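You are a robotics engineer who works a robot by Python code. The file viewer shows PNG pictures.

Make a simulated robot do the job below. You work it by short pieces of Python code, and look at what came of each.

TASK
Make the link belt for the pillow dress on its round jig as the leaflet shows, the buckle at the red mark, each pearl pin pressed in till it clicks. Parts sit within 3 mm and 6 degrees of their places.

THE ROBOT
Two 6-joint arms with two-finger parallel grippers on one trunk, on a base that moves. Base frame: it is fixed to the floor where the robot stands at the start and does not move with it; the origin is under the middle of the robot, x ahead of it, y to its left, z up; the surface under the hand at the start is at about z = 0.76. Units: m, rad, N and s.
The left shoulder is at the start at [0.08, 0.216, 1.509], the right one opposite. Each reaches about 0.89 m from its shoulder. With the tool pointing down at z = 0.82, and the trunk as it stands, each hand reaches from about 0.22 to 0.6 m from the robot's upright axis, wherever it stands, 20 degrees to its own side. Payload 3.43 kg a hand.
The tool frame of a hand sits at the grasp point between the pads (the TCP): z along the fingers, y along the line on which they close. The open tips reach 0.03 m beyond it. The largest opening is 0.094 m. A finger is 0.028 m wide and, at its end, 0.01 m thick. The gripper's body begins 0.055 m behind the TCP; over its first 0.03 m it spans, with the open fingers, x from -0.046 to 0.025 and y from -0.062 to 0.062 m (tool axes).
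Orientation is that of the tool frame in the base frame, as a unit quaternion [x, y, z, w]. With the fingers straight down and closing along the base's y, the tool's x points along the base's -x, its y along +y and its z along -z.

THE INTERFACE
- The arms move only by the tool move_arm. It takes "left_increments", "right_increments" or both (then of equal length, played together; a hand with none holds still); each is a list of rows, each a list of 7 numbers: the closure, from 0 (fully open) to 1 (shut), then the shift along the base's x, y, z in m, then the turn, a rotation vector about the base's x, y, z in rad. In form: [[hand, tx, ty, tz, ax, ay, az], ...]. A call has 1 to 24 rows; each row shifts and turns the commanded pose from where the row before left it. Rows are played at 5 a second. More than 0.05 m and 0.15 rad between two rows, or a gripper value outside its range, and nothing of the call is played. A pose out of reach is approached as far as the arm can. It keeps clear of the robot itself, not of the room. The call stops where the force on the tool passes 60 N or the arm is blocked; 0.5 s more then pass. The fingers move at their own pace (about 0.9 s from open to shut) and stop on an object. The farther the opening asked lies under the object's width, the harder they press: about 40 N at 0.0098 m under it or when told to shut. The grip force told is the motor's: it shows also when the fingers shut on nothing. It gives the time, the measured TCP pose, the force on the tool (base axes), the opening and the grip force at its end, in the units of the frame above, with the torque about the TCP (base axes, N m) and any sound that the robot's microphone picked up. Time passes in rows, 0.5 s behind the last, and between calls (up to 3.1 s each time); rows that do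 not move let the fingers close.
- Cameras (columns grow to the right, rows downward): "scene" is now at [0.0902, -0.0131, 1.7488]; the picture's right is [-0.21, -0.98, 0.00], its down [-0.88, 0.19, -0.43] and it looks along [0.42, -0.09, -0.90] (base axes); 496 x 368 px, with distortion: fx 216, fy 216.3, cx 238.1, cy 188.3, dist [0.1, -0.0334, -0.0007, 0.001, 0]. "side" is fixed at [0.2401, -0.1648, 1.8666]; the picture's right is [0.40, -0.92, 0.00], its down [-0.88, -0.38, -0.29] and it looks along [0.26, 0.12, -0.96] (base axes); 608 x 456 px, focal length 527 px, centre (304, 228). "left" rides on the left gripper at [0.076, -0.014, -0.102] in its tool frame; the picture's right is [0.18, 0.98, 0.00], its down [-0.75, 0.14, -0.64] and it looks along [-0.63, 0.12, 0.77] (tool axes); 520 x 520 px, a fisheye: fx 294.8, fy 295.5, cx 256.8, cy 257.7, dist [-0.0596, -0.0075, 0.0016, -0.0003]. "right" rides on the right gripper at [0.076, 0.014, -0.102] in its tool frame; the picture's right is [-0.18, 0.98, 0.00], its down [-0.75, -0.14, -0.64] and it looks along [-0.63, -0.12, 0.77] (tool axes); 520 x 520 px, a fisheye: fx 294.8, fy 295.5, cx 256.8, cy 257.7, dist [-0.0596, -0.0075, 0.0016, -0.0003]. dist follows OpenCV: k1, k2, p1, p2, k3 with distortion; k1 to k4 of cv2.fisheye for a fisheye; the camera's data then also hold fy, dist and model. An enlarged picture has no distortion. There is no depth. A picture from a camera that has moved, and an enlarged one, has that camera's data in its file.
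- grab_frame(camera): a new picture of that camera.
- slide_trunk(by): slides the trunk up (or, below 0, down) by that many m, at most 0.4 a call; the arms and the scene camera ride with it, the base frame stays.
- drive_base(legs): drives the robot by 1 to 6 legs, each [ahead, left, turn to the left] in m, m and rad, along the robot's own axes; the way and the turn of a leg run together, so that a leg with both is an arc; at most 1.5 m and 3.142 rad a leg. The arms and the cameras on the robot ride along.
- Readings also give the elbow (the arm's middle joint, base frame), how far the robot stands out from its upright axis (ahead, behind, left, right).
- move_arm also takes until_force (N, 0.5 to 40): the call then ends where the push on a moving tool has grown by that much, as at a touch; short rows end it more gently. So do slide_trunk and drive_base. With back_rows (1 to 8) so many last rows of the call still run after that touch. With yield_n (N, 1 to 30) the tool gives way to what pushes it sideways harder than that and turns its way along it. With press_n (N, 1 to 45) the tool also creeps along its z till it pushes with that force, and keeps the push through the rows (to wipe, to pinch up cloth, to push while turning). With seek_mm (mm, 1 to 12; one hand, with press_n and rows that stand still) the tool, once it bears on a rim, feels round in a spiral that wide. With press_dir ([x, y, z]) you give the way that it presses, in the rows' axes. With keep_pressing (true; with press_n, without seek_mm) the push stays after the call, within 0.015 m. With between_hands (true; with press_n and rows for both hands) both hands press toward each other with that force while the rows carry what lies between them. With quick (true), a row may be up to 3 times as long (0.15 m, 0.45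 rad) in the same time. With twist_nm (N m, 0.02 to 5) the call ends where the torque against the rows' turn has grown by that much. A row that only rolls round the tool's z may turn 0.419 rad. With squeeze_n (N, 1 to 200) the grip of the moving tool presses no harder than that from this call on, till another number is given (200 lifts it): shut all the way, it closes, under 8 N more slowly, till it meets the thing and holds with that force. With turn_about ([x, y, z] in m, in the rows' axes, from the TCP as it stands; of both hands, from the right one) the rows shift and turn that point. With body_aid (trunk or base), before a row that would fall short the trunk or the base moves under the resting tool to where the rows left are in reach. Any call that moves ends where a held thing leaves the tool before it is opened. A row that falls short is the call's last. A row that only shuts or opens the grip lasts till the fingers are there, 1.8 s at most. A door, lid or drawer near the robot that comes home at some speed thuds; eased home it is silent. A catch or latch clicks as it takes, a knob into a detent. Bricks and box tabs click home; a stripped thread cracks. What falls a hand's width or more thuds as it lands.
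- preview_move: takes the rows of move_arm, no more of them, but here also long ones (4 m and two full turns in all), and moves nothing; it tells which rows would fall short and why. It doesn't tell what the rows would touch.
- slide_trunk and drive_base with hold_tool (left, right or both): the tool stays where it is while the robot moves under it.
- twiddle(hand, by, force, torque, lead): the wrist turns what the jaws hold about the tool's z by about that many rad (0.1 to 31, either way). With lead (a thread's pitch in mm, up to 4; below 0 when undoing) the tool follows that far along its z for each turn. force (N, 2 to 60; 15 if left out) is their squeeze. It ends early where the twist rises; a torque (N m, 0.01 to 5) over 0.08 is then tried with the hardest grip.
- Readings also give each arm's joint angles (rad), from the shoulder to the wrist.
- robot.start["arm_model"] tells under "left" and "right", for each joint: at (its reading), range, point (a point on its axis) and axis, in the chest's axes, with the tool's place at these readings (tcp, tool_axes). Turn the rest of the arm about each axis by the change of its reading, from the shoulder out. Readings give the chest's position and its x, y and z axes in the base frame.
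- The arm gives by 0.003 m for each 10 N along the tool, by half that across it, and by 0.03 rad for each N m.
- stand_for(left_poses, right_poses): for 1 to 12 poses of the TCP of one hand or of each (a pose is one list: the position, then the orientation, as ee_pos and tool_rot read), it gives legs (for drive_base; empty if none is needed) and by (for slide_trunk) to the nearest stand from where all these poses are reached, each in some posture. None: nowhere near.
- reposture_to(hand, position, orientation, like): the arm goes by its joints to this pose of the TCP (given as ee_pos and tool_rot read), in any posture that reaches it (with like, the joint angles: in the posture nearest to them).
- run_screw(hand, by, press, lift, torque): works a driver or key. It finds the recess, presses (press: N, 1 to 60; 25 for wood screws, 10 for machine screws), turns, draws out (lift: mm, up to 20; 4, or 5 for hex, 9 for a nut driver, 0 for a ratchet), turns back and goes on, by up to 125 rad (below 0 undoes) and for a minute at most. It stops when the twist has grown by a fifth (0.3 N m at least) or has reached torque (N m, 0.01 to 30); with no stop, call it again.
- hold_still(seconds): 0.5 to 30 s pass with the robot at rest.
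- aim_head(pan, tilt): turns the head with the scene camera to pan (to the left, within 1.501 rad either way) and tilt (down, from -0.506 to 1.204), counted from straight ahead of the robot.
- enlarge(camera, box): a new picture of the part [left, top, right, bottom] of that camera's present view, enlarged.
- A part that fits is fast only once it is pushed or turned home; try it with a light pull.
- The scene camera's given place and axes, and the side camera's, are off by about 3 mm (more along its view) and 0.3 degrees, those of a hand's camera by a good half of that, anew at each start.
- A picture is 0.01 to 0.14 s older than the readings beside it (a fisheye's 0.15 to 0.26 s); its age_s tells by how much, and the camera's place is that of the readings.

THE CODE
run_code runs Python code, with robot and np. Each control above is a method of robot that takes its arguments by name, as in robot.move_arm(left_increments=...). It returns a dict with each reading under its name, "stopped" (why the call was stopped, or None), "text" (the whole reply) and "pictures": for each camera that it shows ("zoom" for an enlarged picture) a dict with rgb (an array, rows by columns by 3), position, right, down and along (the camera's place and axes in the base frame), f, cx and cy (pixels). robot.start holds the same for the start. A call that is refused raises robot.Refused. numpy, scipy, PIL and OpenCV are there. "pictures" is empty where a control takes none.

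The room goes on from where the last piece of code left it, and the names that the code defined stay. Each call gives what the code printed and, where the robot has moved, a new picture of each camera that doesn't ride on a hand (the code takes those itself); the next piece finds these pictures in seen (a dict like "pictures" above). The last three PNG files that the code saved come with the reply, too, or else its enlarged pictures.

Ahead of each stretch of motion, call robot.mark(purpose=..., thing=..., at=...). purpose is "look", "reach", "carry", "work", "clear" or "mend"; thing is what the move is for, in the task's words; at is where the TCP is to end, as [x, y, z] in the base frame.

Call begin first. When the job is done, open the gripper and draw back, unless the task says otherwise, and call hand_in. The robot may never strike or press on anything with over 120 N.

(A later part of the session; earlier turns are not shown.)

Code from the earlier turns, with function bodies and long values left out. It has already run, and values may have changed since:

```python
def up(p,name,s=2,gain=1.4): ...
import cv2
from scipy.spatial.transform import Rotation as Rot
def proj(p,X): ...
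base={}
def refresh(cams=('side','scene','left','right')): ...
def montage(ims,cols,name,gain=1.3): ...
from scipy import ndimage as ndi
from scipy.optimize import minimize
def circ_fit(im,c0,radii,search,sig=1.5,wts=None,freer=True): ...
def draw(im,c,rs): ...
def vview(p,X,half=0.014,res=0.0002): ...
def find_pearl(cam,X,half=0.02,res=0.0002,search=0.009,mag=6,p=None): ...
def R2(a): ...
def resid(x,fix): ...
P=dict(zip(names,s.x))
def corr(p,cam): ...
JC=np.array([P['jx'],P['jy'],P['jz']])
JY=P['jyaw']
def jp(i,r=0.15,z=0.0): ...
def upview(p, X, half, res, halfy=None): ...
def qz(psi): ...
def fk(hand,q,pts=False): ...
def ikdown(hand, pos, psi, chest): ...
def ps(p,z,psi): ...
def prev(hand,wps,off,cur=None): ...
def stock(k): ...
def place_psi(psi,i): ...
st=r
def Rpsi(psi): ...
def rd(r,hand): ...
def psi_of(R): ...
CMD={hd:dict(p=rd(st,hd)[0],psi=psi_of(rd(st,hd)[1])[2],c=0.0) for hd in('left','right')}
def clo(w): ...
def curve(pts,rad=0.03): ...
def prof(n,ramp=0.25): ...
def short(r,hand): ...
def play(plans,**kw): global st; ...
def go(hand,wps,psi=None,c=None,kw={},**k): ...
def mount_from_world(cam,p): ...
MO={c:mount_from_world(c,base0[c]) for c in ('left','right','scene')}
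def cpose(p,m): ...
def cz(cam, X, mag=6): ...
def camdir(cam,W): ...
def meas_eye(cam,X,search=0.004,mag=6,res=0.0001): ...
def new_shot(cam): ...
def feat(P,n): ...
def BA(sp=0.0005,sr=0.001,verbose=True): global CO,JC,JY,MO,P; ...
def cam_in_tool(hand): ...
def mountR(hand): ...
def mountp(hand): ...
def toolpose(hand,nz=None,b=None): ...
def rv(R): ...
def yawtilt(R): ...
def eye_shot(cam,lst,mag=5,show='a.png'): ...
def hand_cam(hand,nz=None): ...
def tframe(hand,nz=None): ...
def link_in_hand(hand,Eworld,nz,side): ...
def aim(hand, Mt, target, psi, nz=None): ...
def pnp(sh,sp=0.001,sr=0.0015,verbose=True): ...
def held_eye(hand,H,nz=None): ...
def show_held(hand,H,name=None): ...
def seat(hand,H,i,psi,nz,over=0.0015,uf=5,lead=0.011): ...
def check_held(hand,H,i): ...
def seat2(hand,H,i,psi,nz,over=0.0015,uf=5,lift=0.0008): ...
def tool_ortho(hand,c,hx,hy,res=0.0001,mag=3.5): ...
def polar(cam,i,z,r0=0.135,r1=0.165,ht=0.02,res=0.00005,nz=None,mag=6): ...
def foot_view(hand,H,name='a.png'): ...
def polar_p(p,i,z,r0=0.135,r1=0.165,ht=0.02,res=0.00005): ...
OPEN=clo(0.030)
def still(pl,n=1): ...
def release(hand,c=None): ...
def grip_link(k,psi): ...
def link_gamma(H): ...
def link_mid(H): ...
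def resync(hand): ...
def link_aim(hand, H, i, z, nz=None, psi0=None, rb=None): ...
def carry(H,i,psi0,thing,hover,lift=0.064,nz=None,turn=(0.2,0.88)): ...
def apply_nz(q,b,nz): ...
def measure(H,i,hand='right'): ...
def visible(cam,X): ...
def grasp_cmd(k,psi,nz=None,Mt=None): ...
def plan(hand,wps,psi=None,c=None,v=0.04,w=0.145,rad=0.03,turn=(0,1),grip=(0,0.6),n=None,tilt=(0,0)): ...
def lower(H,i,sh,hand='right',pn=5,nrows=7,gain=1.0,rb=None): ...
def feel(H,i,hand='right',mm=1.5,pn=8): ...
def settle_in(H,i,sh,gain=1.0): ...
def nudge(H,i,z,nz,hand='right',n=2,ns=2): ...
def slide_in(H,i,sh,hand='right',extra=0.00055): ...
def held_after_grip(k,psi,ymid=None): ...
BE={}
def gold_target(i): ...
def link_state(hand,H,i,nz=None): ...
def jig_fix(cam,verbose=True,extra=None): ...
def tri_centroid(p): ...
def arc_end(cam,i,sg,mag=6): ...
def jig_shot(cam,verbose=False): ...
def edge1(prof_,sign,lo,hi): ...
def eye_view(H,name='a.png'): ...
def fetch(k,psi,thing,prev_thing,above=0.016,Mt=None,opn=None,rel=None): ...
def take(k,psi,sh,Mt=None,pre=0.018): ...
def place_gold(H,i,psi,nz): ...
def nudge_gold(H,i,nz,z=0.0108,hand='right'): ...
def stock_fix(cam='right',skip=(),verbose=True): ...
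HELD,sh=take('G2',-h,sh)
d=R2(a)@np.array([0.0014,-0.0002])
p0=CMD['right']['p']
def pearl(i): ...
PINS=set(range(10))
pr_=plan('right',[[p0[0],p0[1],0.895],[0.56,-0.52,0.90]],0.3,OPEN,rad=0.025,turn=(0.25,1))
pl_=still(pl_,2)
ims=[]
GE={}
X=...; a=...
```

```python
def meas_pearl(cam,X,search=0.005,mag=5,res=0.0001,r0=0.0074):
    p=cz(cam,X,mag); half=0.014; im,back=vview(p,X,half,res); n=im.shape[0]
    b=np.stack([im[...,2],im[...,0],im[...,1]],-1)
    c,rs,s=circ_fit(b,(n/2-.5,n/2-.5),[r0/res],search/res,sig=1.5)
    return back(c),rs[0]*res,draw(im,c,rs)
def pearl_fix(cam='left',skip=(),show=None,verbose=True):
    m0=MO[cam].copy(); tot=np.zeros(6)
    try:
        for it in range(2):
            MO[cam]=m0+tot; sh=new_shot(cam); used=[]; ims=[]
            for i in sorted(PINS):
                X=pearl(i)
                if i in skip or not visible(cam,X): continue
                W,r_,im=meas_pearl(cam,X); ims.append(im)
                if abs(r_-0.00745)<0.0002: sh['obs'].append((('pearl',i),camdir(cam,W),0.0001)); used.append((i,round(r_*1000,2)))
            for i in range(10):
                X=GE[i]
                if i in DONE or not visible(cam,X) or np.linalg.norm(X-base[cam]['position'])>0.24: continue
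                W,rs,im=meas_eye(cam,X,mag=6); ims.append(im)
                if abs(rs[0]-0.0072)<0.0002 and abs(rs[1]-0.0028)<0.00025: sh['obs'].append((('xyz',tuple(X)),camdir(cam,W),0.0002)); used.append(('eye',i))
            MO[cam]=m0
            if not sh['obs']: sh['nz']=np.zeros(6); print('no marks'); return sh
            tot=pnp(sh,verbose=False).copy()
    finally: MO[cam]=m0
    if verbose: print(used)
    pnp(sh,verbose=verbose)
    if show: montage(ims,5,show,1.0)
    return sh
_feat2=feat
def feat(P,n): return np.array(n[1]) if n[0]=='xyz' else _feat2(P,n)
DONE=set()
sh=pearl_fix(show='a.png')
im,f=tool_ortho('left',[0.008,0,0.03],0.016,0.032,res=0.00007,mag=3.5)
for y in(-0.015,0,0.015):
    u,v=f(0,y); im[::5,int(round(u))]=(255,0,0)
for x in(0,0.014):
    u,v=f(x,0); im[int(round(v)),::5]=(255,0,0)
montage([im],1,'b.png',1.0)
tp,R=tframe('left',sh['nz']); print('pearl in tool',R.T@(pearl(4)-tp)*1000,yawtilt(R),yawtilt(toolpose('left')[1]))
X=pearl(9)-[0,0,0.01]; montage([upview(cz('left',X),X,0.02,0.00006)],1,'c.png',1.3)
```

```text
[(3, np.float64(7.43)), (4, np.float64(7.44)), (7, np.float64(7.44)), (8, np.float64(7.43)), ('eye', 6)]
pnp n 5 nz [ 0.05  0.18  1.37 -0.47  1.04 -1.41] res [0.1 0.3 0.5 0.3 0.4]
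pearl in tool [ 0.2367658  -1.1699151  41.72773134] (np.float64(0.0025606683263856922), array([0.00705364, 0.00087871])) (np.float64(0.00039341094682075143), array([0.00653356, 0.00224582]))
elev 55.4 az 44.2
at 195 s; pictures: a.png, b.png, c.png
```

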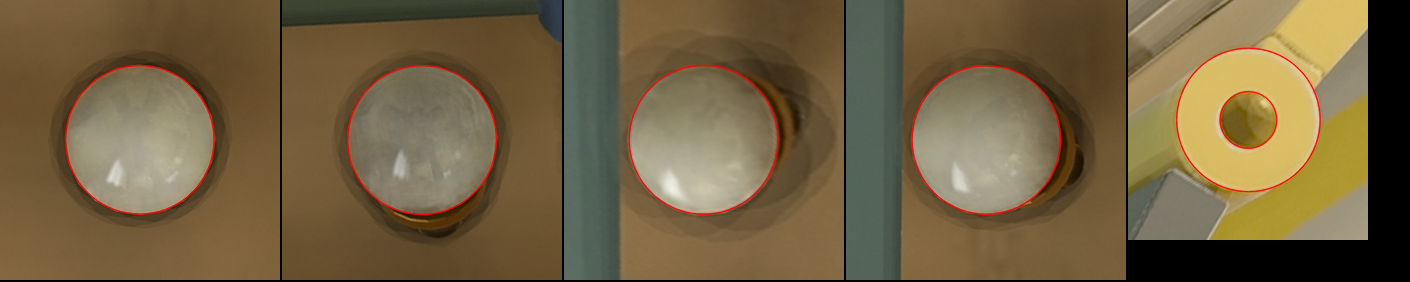

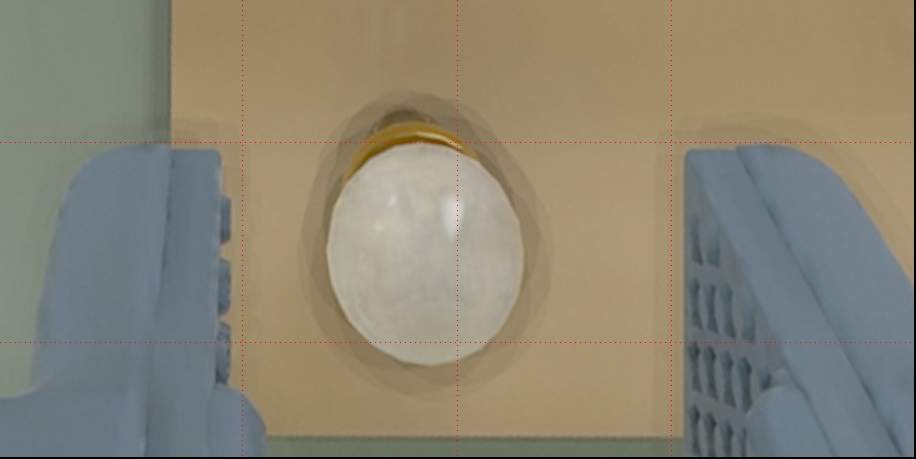

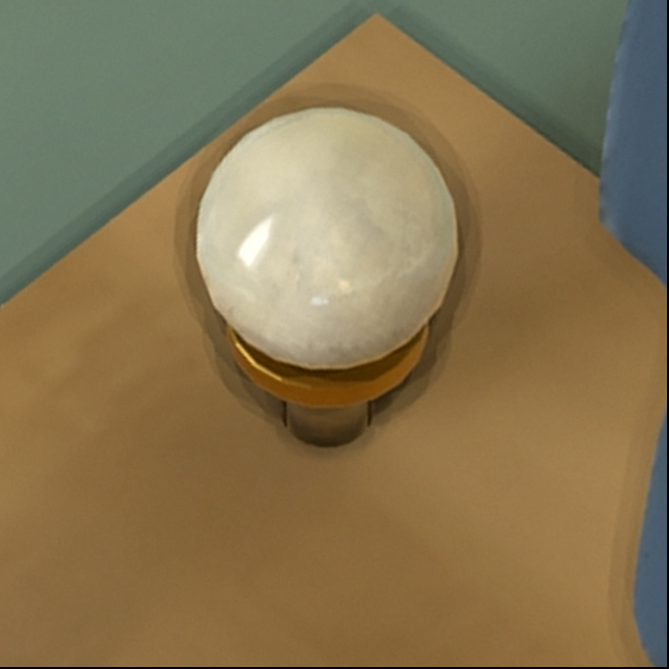

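```python
PT=np.array([-0.0005,-0.0003,0.0235])
def pearl_err(i,nz):
    tp,R=tframe('left',nz); return pearl(i)-(tp+R@PT)
def down_to_pearl(i,sh):
    d=pearl_err(i,sh['nz']); tl=-yawtilt(toolpose('left',sh['nz'])[1])[1]; tl=tl*0.6 if np.linalg.norm(tl)>0.004 else tl*0
    d[:2]-=np.array([-tl[1],tl[0]])*PT[2]; print('corr',(d*1000).round(2),tl.round(4)); assert np.abs(d[:2]).max()<0.006
    C=CMD['left']; pl=still(plan('left',[C['p']+[d[0],d[1],d[2]*0.45],C['p']+d],None,clo(0.021),n=3,grip=(0,1),tilt=tl,rad=0.004),2)
    r=play({'left':pl}); refresh(('left',)); sh=pearl_fix(); print('left to go',(pearl_err(i,sh['nz'])*1000).round(2),'tilt',yawtilt(toolpose('left',sh['nz'])[1])[1].round(4)); return sh
sh=down_to_pearl(4,sh)
tp,R=tframe('left'); up(cz('left',tp+R@PT,5),'a.png',2,1.2)
```

```text
corr [ -0.78  -0.65 -18.23] [-0.0039 -0.0011]
left t 196.5 pos [0.6293 0.1939 0.8369] err mm [-2.5  0.4  1.5] rot [ 0.    -0.002  0.002] F [-0.2, -0.2, 0.5] T [0.01, 0.04, -0.01] w 0.021 gf 0.1 chest z 1.3821 stopped None ["left joints allow a turn about the tool's z of: [2.793, -2.967]"]
[(3, np.float64(7.43)), (7, np.float64(7.46)), (8, np.float64(7.44)), (9, np.float64(7.43))]
pnp n 4 nz [ 0.24  1.19  0.29 -1.04  0.44 -0.57] res [0.2 0.4 0.3 0.6]
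left to go [ 0.87 -0.44 -0.24] tilt [ 0.0001 -0.0025]
at 197 s; pictures: scene, side, a.png
```

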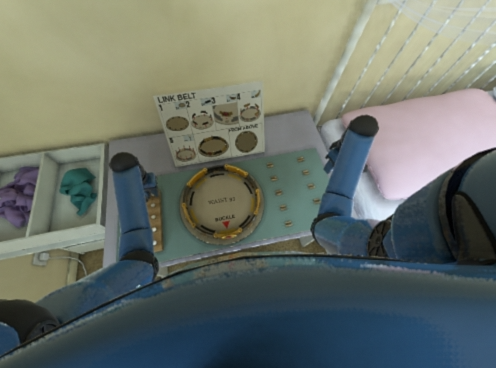

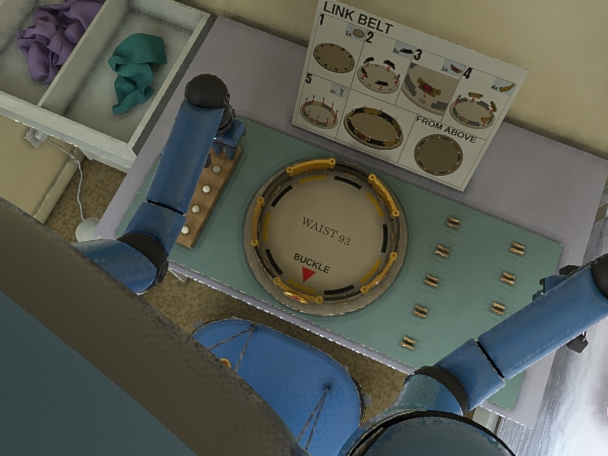

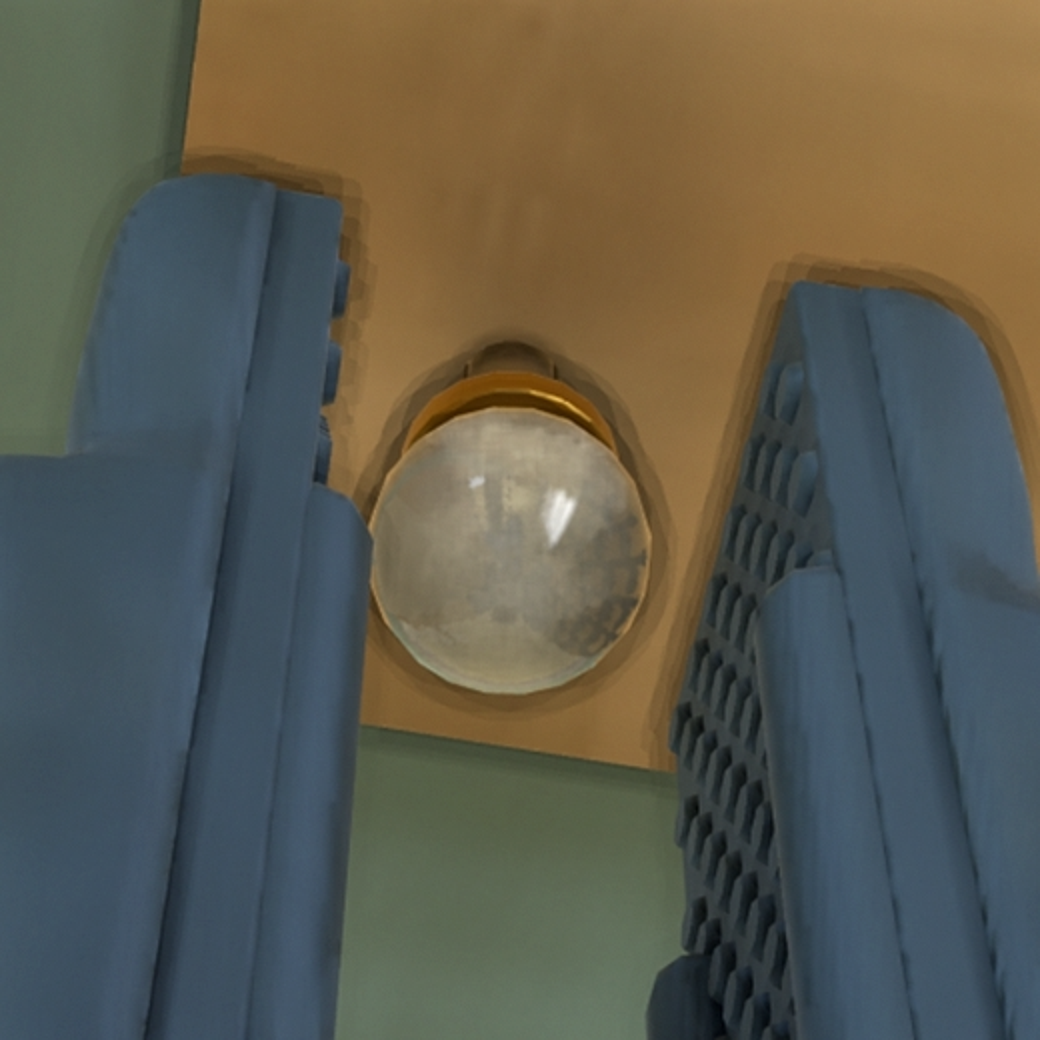

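```python
r=play({'left':([[1.0,0,0,0,0,0,0]],dict(CMD['left'],c=1.0))},squeeze_n=35)
PINS.discard(4); refresh(('left',)); sh=pearl_fix(); tp,R=tframe('left',sh['nz']); PH=R.T@(pearl(4)-tp); print('pearl in tool (stock place)',PH*1000)
tp,R=tframe('left'); up(cz('left',tp+R@PT,5),'a.png',2,1.2)
PL=0.0415
def carry_pin(j,tip,nz,hover=0.008,psi=None,lift=0.066):
    hand='left'; tp,R=tframe(hand,nz); C=CMD[hand]; psi=C['psi'] if psi is None else psi
    off=Rot.from_euler('z',psi-C['psi']).apply(R@tip)
    pc=C['p']+(GE[j]+[0,0,hover]-off-tp); p0=C['p']; zt=p0[2]+lift
    pl=still(plan(hand,[[p0[0],p0[1],zt],[pc[0],pc[1],max(zt,pc[2]+0.003)],pc],psi,v=0.035,rad=[0.025,0.012],turn=(0.2,0.9)),2)
    t=robot.preview_move(left_increments=pl[0][:24])['text']; print(len(pl[0]),t); assert 'every' in t
    robot.mark(purpose='carry',thing='pearl pin',at=(pc-[0,0,hover]).tolist())
    r=play({hand:pl}); assert not r['stopped']; refresh((hand,))
carry_pin(4,PH+[0,0,PL],sh['nz'],hover=0.010)
tp,R=tframe('left'); up(cz('left',tp+R@(PT+[0,0,0.025]),6),'b.png',2,1.2); up(base['left'],'c.png',2,1.1)
```

```text
left t 197.7 pos [0.6306 0.1939 0.8363] err mm [-1.2  0.4  0.9] rot [ 0.    -0.002  0.002] F [-0.8, 0.6, 1.0] T [0.01, -0.01, -0.04] w 0.0133 gf 27.7 chest z 1.3821 stopped None ["left joints allow a turn about the tool's z of: [2.793, -2.967]"]
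[(3, np.float64(7.44)), (7, np.float64(7.47)), (8, np.float64(7.43)), (9, np.float64(7.43))]
pnp n 4 nz [ 1.04  0.37  0.77 -0.9   0.64 -0.6 ] res [0.3 0.7 0.2 0.5]
pearl in tool (stock place) [-1.0343789  -0.4754823  23.61647505]
16 every row is in reach
left t 201.0 pos [ 0.6931 -0.1241  0.9006] err mm [ 0.  -0.5  1.2] rot [ 0.    -0.002  0.002] F [-0.3, -1.0, -0.1] T [-0.01, 0.01, 0.02] w 0.0133 gf 28.0 chest z 1.3821 stopped None ["left joints allow a turn about the tool's z of: [3.491, -2.443]"]
at 201 s; pictures: scene, side, a.png, b.png, c.png
```

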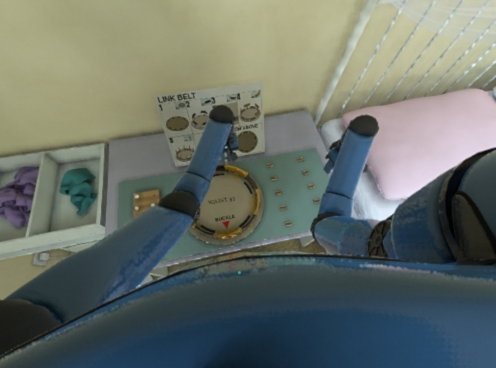

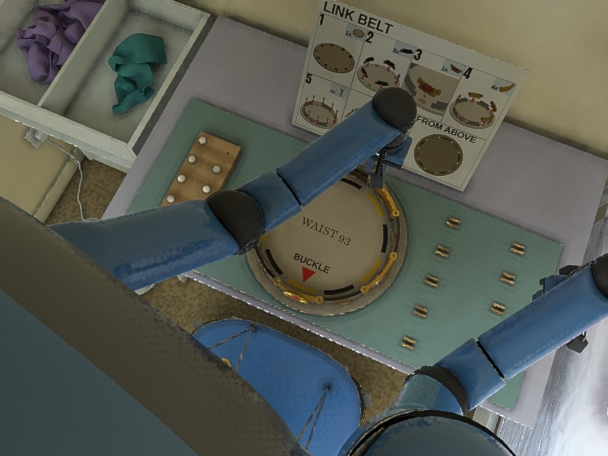

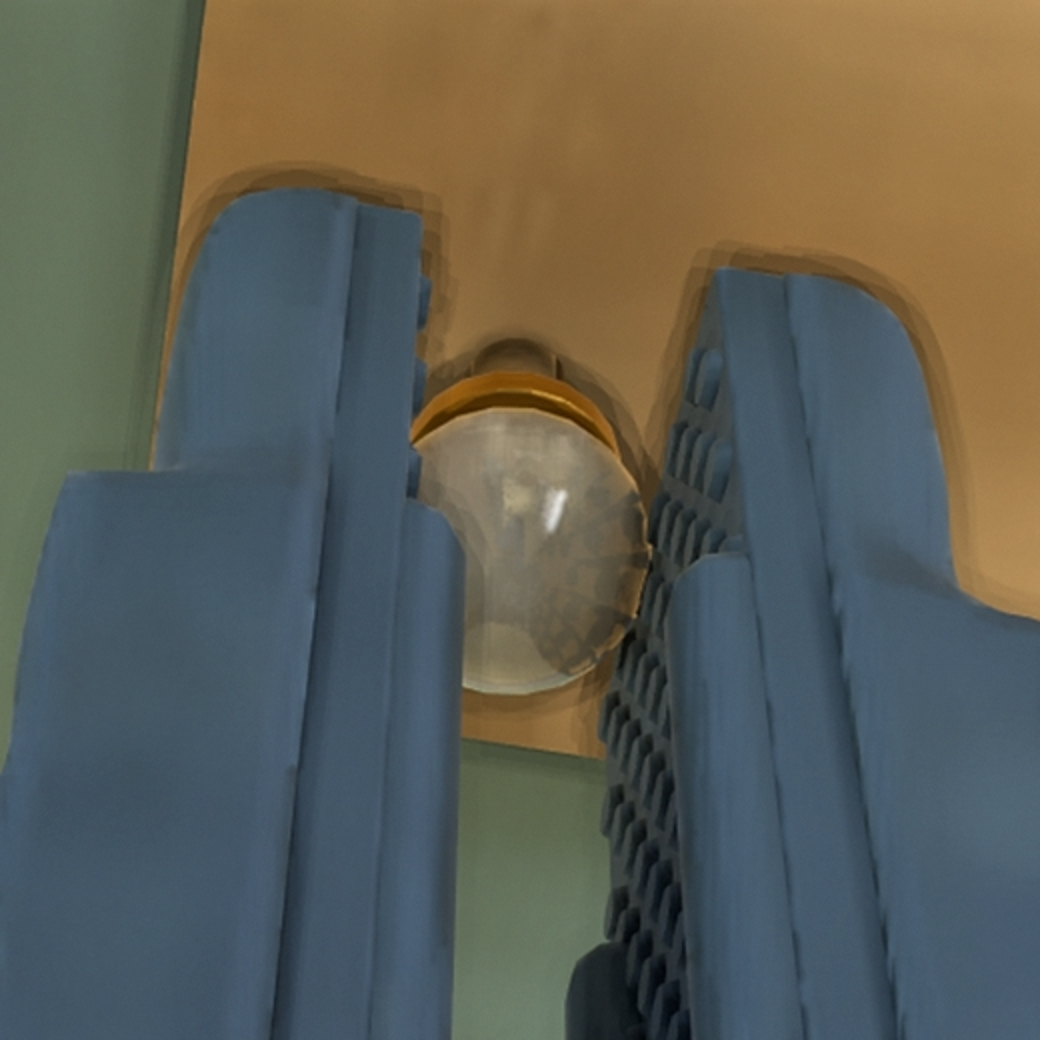

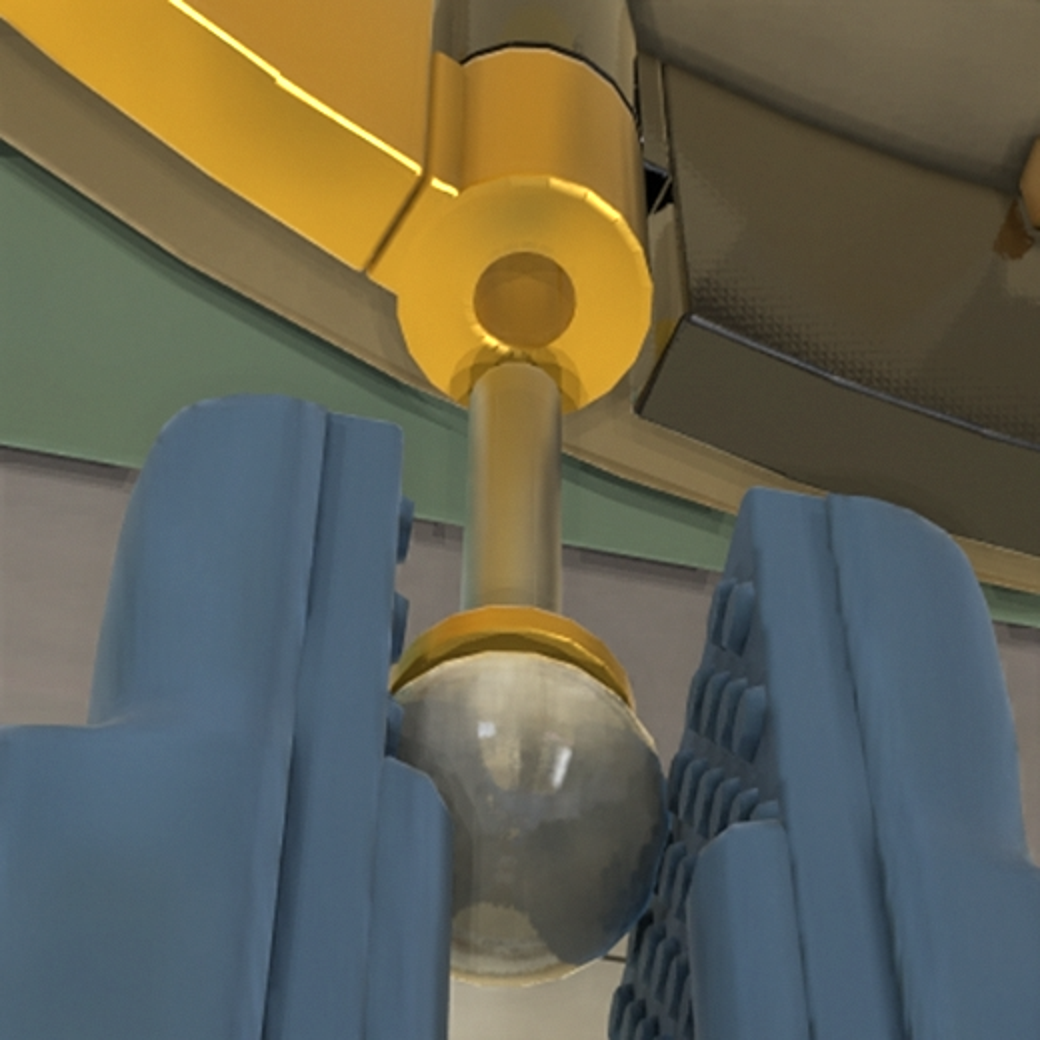

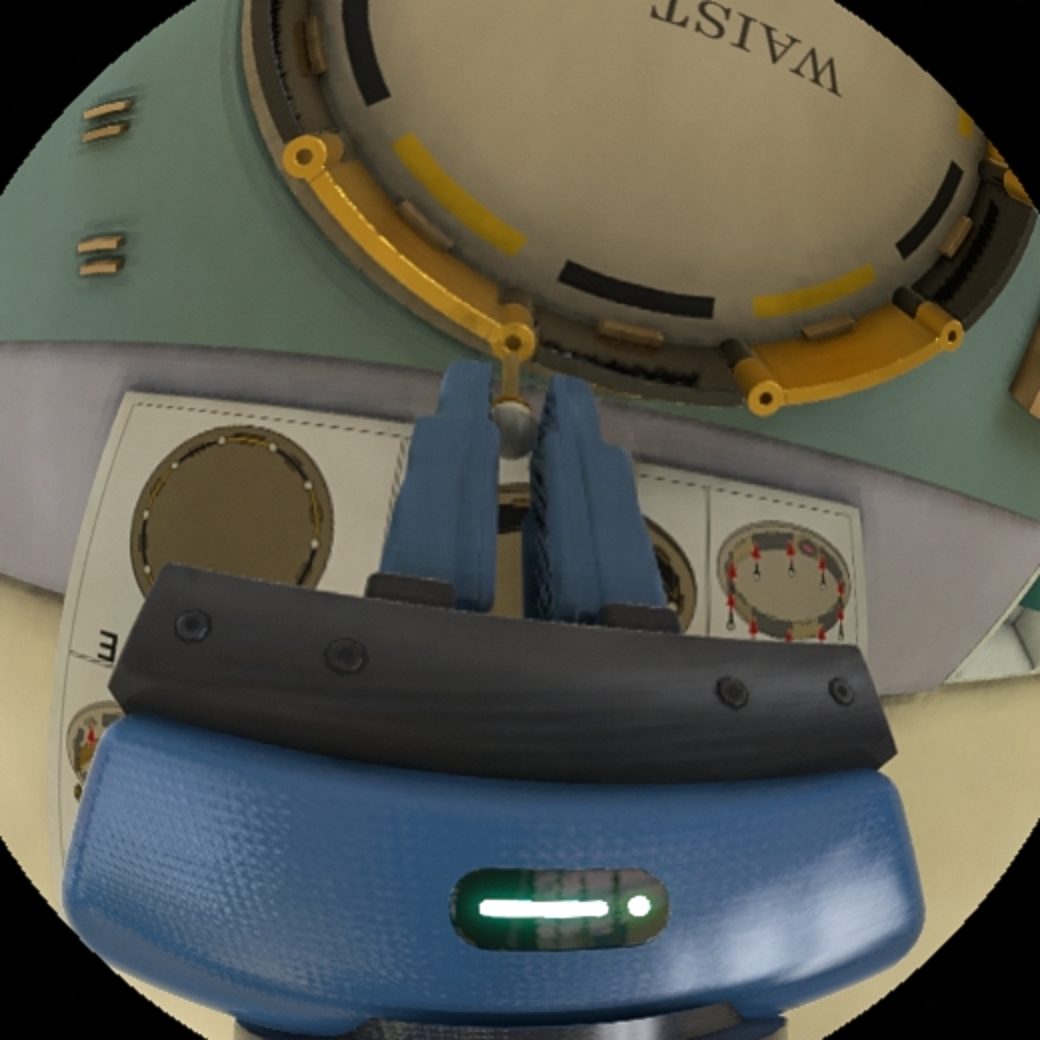

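```python
refresh()
def eye_extra(cam,skip=()):
    def f(sh):
        for i in range(10):
            X=GE[i]
            if i in DONE or i in skip or not visible(cam,X) or np.linalg.norm(X-base[cam]['position'])>0.26: continue
            W,rs,im=meas_eye(cam,X,mag=6,search=0.005)
            if abs(rs[0]-0.0072)<0.0002 and abs(rs[1]-0.0028)<0.00025: sh['obs'].append((('xyz',tuple(X)),camdir(cam,W),0.00025))
    return f
sh=jig_fix('left')
print([round(o[0][1],2) for o in sh['obs']])
def with_nz(cam,nz,fn,*a,**k):
    m0=MO[cam].copy(); MO[cam]=m0+nz
    try: return fn(*a,**k)
    finally: MO[cam]=m0
for j in(3,4,5,6):
    W,rs,im=with_nz('left',sh['nz'],meas_eye,'left',GE[j],mag=6); print(j,((W-GE[j])*1000).round(2),(rs*1000).round(2))
tp,R=tframe('left'); W,r_,im=meas_pearl('left',tp+R@PH,search=0.002); 
b=hand_cam('left'); o=R.T@(b['position']-tp); d=R.T@(W-b['position']); PHm=o+d*(PH[2]-o[2])/d[2]; print('pearl',PHm*1000,r_)
def pin_view(cam,A,Ax,res=0.00005,hw=0.008,l0=-0.012,l1=0.06,mag=6):
    # picture of the plane through the pin's axis that faces the camera; rows run along the axis
    p=cz(cam,A+Ax*0.028,mag); v=A+Ax*0.025-p['position']; e1=np.cross(Ax,v); e1/=np.linalg.norm(e1)
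    s=np.arange(l0,l1,res*2)+res; t=np.arange(-hw,hw,res)+res/2
    G=A+s[:,None,None]*Ax+t[None,:,None]*e1
    uv=proj(p,G.reshape(-1,3)).reshape(len(s),len(t),2).astype(np.float32)-.5
    return cv2.remap(np.asarray(p['rgb']).astype(np.uint8),uv[...,0],uv[...,1],cv2.INTER_CUBIC),s,t,e1,p
im,s,t,e1,p=pin_view('left',tp+R@PHm,R[:,2],l0=0.015,l1=0.065); print(R.T@e1)
im2=im.copy()
for tt in(-0.0025,0.0025): im2[::6,int(np.argmin(abs(t-tt)))]=(255,0,0)
for ss in(0.04,0.045,0.05): im2[int(np.argmin(abs(s-ss))),::6]=(255,0,0)
montage([im,im2],2,'a.png',1.2)
tp,R=tframe('left',sh['nz']); X=tp+R@(PHm+[0,0,0.02]); print(proj(hand_cam('right'),X))
montage([cz('right',X)['rgb'],cz('scene',X)['rgb'],cz('side',X)['rgb']],3,'b.png',1.3)
```

```text
pnp n 10 nz [-0.6  -0.75  2.5   0.14 -0.21 -1.4 ] res [0.7 1.  0.9 0.8 0.4 0.9 1.  0.3 1.2 0.7]
[3.39, 3.61, 4.39, 4.61, 5.39, 5.61, 6.39, 6.61, 7.39, 7.61]
3 [0.12 0.09 0.  ] [7.17 2.85]
4 [-0.02 -0.08  0.  ] [7.16 2.84]
5 [-0.01 -0.17  0.  ] [7.18 2.83]
6 [ 0.05 -0.25  0.  ] [7.18 2.77]
pearl [-1.1026288  -0.65450164 23.61647505] 0.007321706237397353
[-0.17346796 -0.98483951  0.        ]
[[510.69879438 327.19400089]]
at 201 s; pictures: a.png, b.png
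```

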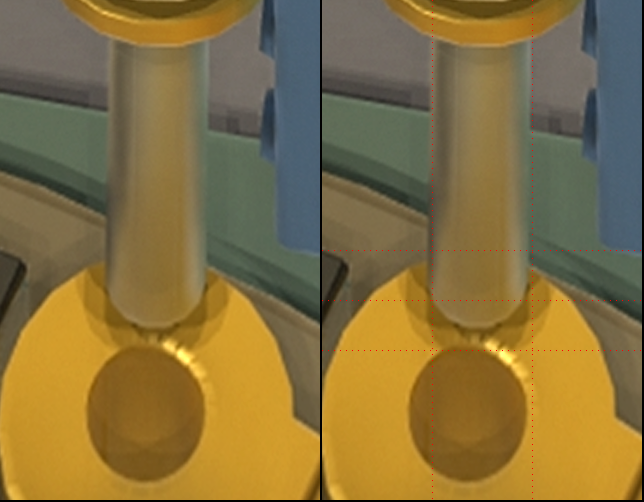

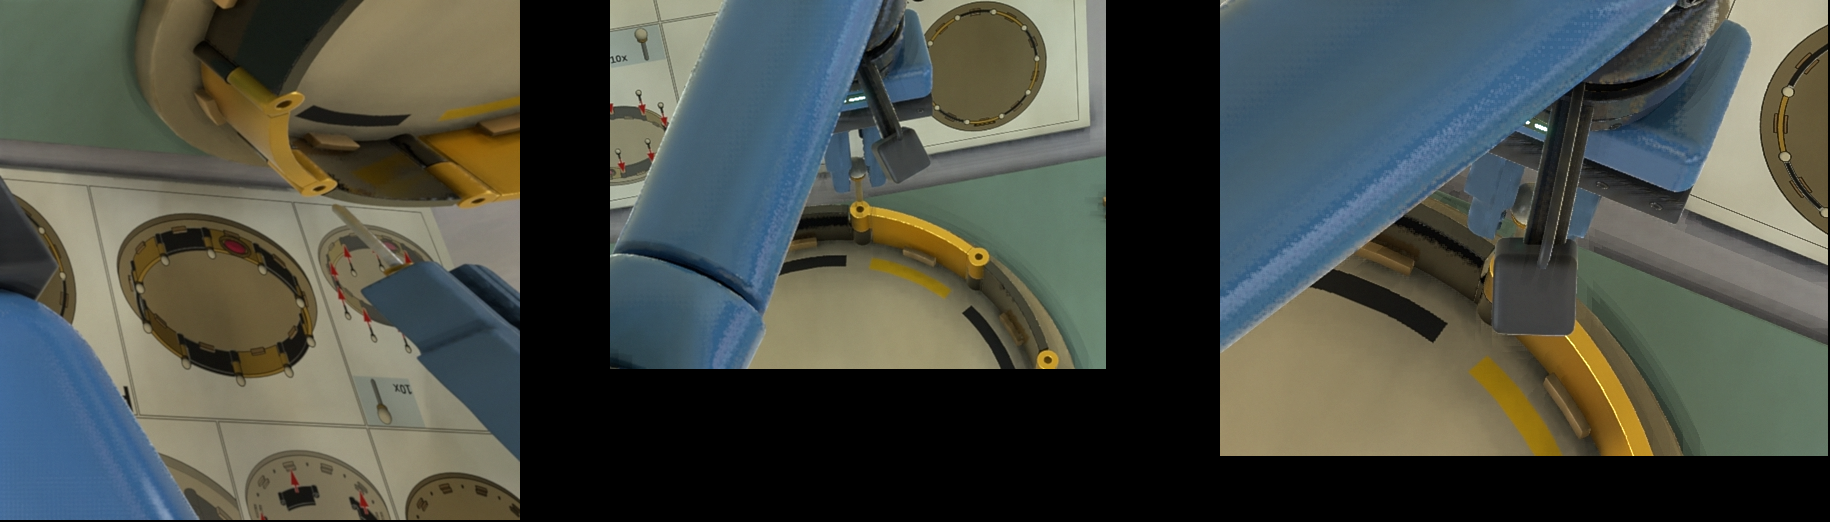

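```python
def side_look(j,X,mag=8,half=0.02,hy=0.04,res=0.0001):
    p=cz('right',X,mag); return upview(p,X,half,res,hy),p
shR=jig_fix('right',extra=None); print([round(o[0][1],2) for o in shR['obs']])
X=GE[4]+[0,0,0.02]
im,p=with_nz('right',shR['nz'],side_look,4,X,8,0.02,0.045,0.00009)
tp,R=tframe('left',sh['nz']); o=p['position']; d=X-o; d/=np.linalg.norm(d); e1=np.cross(d,[0,0,1.]); e1/=np.linalg.norm(e1); e2=np.cross(d,e1)
def topx(Y):
    q=o+(Y-o)*((X-o)@d)/((Y-o)@d); return (((q-X)@e1+0.02)/0.00009-.5,((q-X)@e2+0.045)/0.00009-.5)
im2=im.copy()
for Y in [GE[4]]+[tp+R@(PHm+[0,0,l]) for l in(0.01,0.02,0.03,0.04,0.0415,0.045)]:
    u,v=topx(Y); cv2.circle(im2,(int(u*16),int(v*16)),30,(255,0,0),-1,cv2.LINE_AA,4); print(round(u,1),round(v,1))
montage([im,im2],2,'a.png',1.6)
print('tip-eye',(tp+R@(PHm+[0,0,0.0415])-GE[4])*1000)
```

```text
pnp n 1 nz [ 0.08 -0.46 -0.04  0.32  0.1  -0.41] res [0.1]
[4.61]
elev 19.0 az 62.6
221.7 706.8
248.9 281.8
248.9 388.8
248.9 494.4
248.8 598.5
248.8 614.0
248.8 650.1
tip-eye [ 2.59559205 -0.34573057  8.69123506]
at 201 s; pictures: a.png
```

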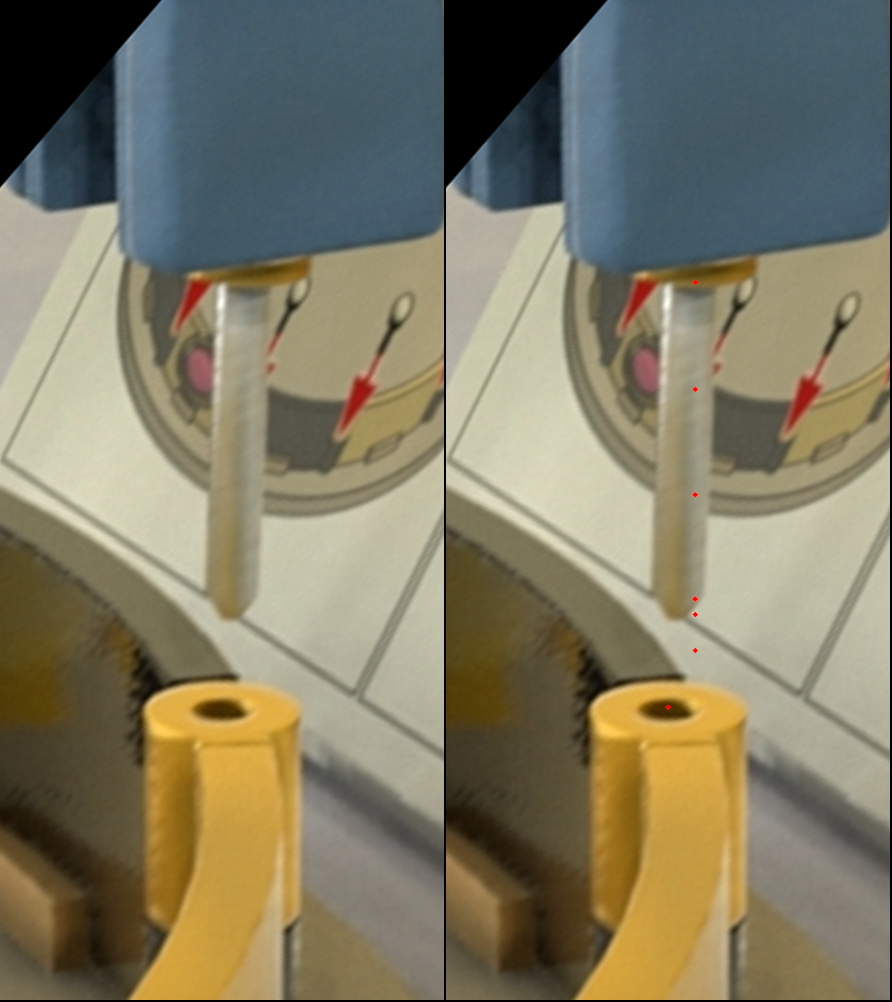

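```python
def find_tip(PHm,cam='left'):
    tp,R=tframe(cam); A=tp+R@PHm; Ax=R[:,2]
    im,s,t,e1,p=pin_view(cam,A,Ax,l0=0.015,l1=0.065)
    v=p['position']-(A+Ax*0.04); e2=v-(v@Ax)*Ax; k=np.linalg.norm(e2)/abs(v@Ax); e2/=np.linalg.norm(e2)
    f=np.stack([ndi.gaussian_filter(im[...,c].astype(float),1.3) for c in range(3)],-1); gy,gx=np.gradient(f,axis=(0,1))
    r=0.00245; best=(-1,)
    th=np.radians(np.linspace(-80,80,25)); 
    def model(tt,se):
        ec=se-r/k; xs=[tt+r*np.sin(th)]; ys=[ec+r/k*np.cos(th)]; nx=[np.sin(th)]; ny=[np.cos(th)]
        ss=np.linspace(0.023,ec,14)
        for sg in(-1,1): xs.append(tt*ss/ec+sg*r); ys.append(ss); nx.append(np.ones(14)); ny.append(np.zeros(14))
        X=(np.concatenate(xs)-t[0])/0.00005; Y=(np.concatenate(ys)-s[0])/0.0001
        return X,Y,np.concatenate(nx),np.concatenate(ny)
    def score(tt,se):
        X,Y,nx,ny=model(tt,se)
        g=np.stack([ndi.map_coordinates(gx[...,c],[Y,X],order=1)*nx+ndi.map_coordinates(gy[...,c],[Y,X],order=1)*ny for c in range(3)],-1)
        g=np.sqrt(np.linalg.norm(g,axis=1)); return g[:25].mean()+0.8*g[25:].mean()
    T=np.arange(-0.003,0.00301,0.0001); SE=np.arange(0.035,0.054,0.0002)
    Sc=np.array([[score(a,b) for a in T] for b in SE]); ib,ia=np.unravel_index(Sc.argmax(),Sc.shape)
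    o=minimize(lambda q:-score(q[0]*1e-3,q[1]*1e-3),[T[ia]*1e3,SE[ib]*1e3],method='Nelder-Mead',options=dict(initial_simplex=np.array([[0,0],[0.05,0],[0,0.1]])+[T[ia]*1e3,SE[ib]*1e3]))
    tt,se=o.x*1e-3; X,Y,_,_=model(tt,se); im2=im.copy()
    for x,y in zip(X,Y): cv2.circle(im2,(int(x*16),int(y*16)),20,(255,0,0),-1,cv2.LINE_AA,4)
    off=tt*e1+(se-0.0438)*k*e2
    print('tip t,s_end',round(tt*1000,2),round(se*1000,2),'offset (tool) mm',(R.T@off*1000).round(2),'score',round(-o.fun,2))
    return PHm+R.T@off+[0,0,PL],im2
TIP,im=find_tip(PHm); montage([im],1,'b.png',1.2)
def insert_rows(j,PHm,TIP,nz,depth,gain=0.8,step=0.0045):
    tp,R=tframe('left',nz); tipw=tp+R@TIP; pw=tp+R@PHm; e=GE[j]-tipw; lean=(tipw-pw)[:2]
    print('tip to eye',(e*1000).round(2),'lean',(lean*1000).round(2))
    z0=-e[2]; zs=[0.0]; n=int(np.ceil((z0+depth)/step)); Z=np.linspace(0,z0+depth,n+1)
    XY=np.outer(np.clip(Z/max(z0-0.003,0.002),0,1),gain*e[:2])+np.outer(np.clip((Z-z0-0.003)/0.009,0,1),lean+(1-gain)*e[:2])
    rows=[[1.0,*(XY[k+1]-XY[k]).tolist(),float(Z[k]-Z[k+1]),0,0,0] for k in range(n)]
    return rows,dict(CMD['left'],p=CMD['left']['p']+[*XY[-1],-Z[-1]])
robot.mark(purpose='work',thing='pearl pin',at=(GE[4]+[0,0,0.0332]).tolist())
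r=play({'left':insert_rows(4,PHm,TIP,sh['nz'],0.034)},until_force=7)
def pin_state(j,PHm,name='a.png',side=True):
    refresh(); sh=jig_fix('left'); tp,R=tframe('left'); W,r_,im=meas_pearl('left',tp+R@PHm,search=0.003)
    b=hand_cam('left'); o=R.T@(b['position']-tp); d=R.T@(W-b['position']); P2=o+d*(PHm[2]-o[2])/d[2]
    tp2,R2_=tframe('left',sh['nz']); e=tp2+R2_@PHm-GE[j]; print('pearl vs eye mm',(e*1000).round(2),'pearl shift in hand',((P2-PHm)*1000).round(2))
    ims=[cz('left',tp+R@(PT+[0,0,0.012]),6)['rgb']]
    if side:
        X=GE[j]+[0,0,0.005]; u,v=proj(hand_cam('right'),X)[0]
        if 0<u<520 and 0<v<520: ims.append(upview(cz('right',X,8),X,0.026,0.0001,0.026))
    montage(ims,2,name,1.4); sh['e']=e; return sh
sh=pin_state(4,PHm)
```

```text
tip t,s_end -0.23 47.86 offset (tool) mm [ 1.93 -0.11 -0.  ] score 4.63
tip to eye [-0.67  0.46 -8.69] lean [-1.83 -0.07]
left t 203.3 pos [ 0.6885 -0.124   0.8705] err mm [-2.1 -0.8 13.8] rot [ 0.    -0.002  0.002] F [0.4, 0.3, -0.8] T [0.02, -0.06, -0.01] w 0.0133 gf 28.2 chest z 1.382 stopped stopped in row 9 (left hand): the force on the tool changed by as much as was asked; the commanded pose now lies on the row's line, as far along as the tool got ["left joints allow a turn about the tool's z of: [3.491, -2.443]", "stopped in row 9 (left hand): the force on the tool changed by as much as was asked; the commanded pose now lies on the row's line, as far along as the tool got"]
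pnp n 9 nz [-0.72 -0.63  0.48  1.39  0.71 -0.83] res [0.7 1.1 1.2 1.1 1.  1.  1.3 0.4 1.3]
pearl vs eye mm [-1.43  0.12 19.56] pearl shift in hand [-0.06 -0.05  0.  ]
elev 20.7 az 62.6
at 204 s; pictures: scene, side, b.png, a.png
```

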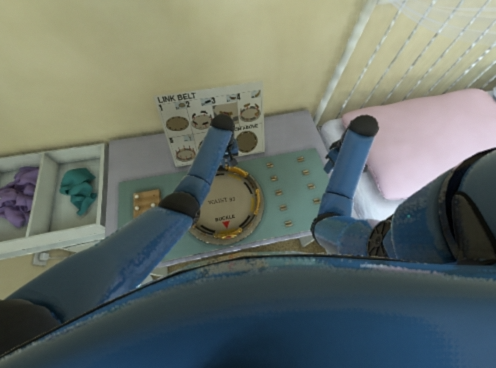

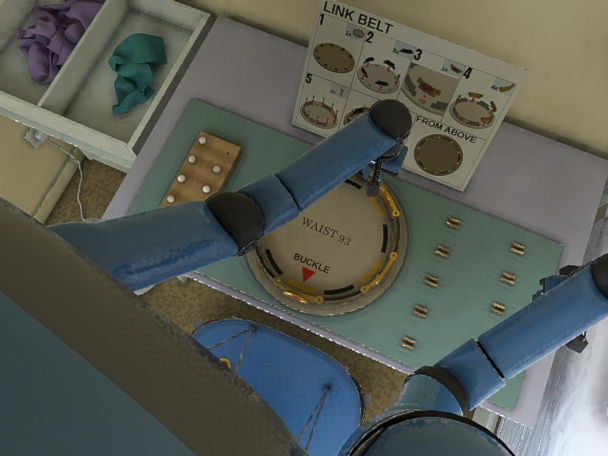

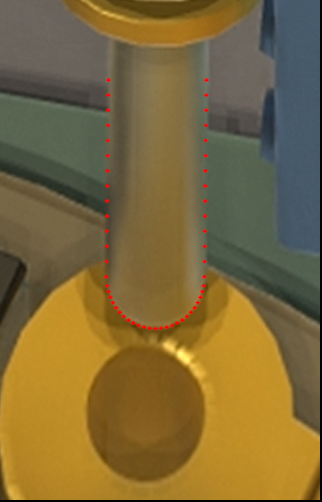

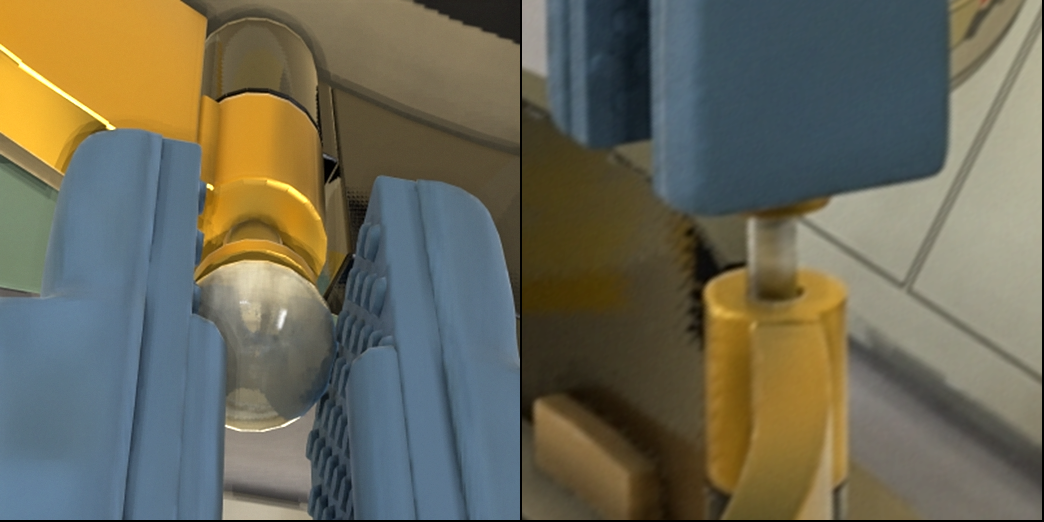

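```python
resync('left'); e=sh['e']; d=-0.8*e[:2]
rows=[[1.0,float(d[0]),float(d[1]),-0.001,0,0,0]]+[[1.0,0,0,-0.003,0,0,0]]*5
r=play({'left':(rows,dict(CMD['left'],p=CMD['left']['p']+[d[0],d[1],-0.016]))},until_force=18)
sh=pin_state(4,PHm)
```

```text
left t 205.1 pos [ 0.6926 -0.1232  0.8586] err mm [0.9 0.1 5.9] rot [ 0.    -0.004  0.002] F [-1.0, 2.2, 6.8] T [0.01, 0.03, 0.03] w 0.0133 gf 28.0 chest z 1.3814 stopped None ["left joints allow a turn about the tool's z of: [3.491, -2.443]", 'heard: snap']
pnp n 8 nz [-0.09  1.61  1.17 -0.    0.46 -1.23] res [0.7 1.1 1.1 0.8 0.8 0.5 0.9 0.8]
pearl vs eye mm [0.4  0.46 9.24] pearl shift in hand [-0.05 -0.04 -0.  ]
elev 20.7 az 62.6
at 205 s; pictures: scene, side, a.png
```

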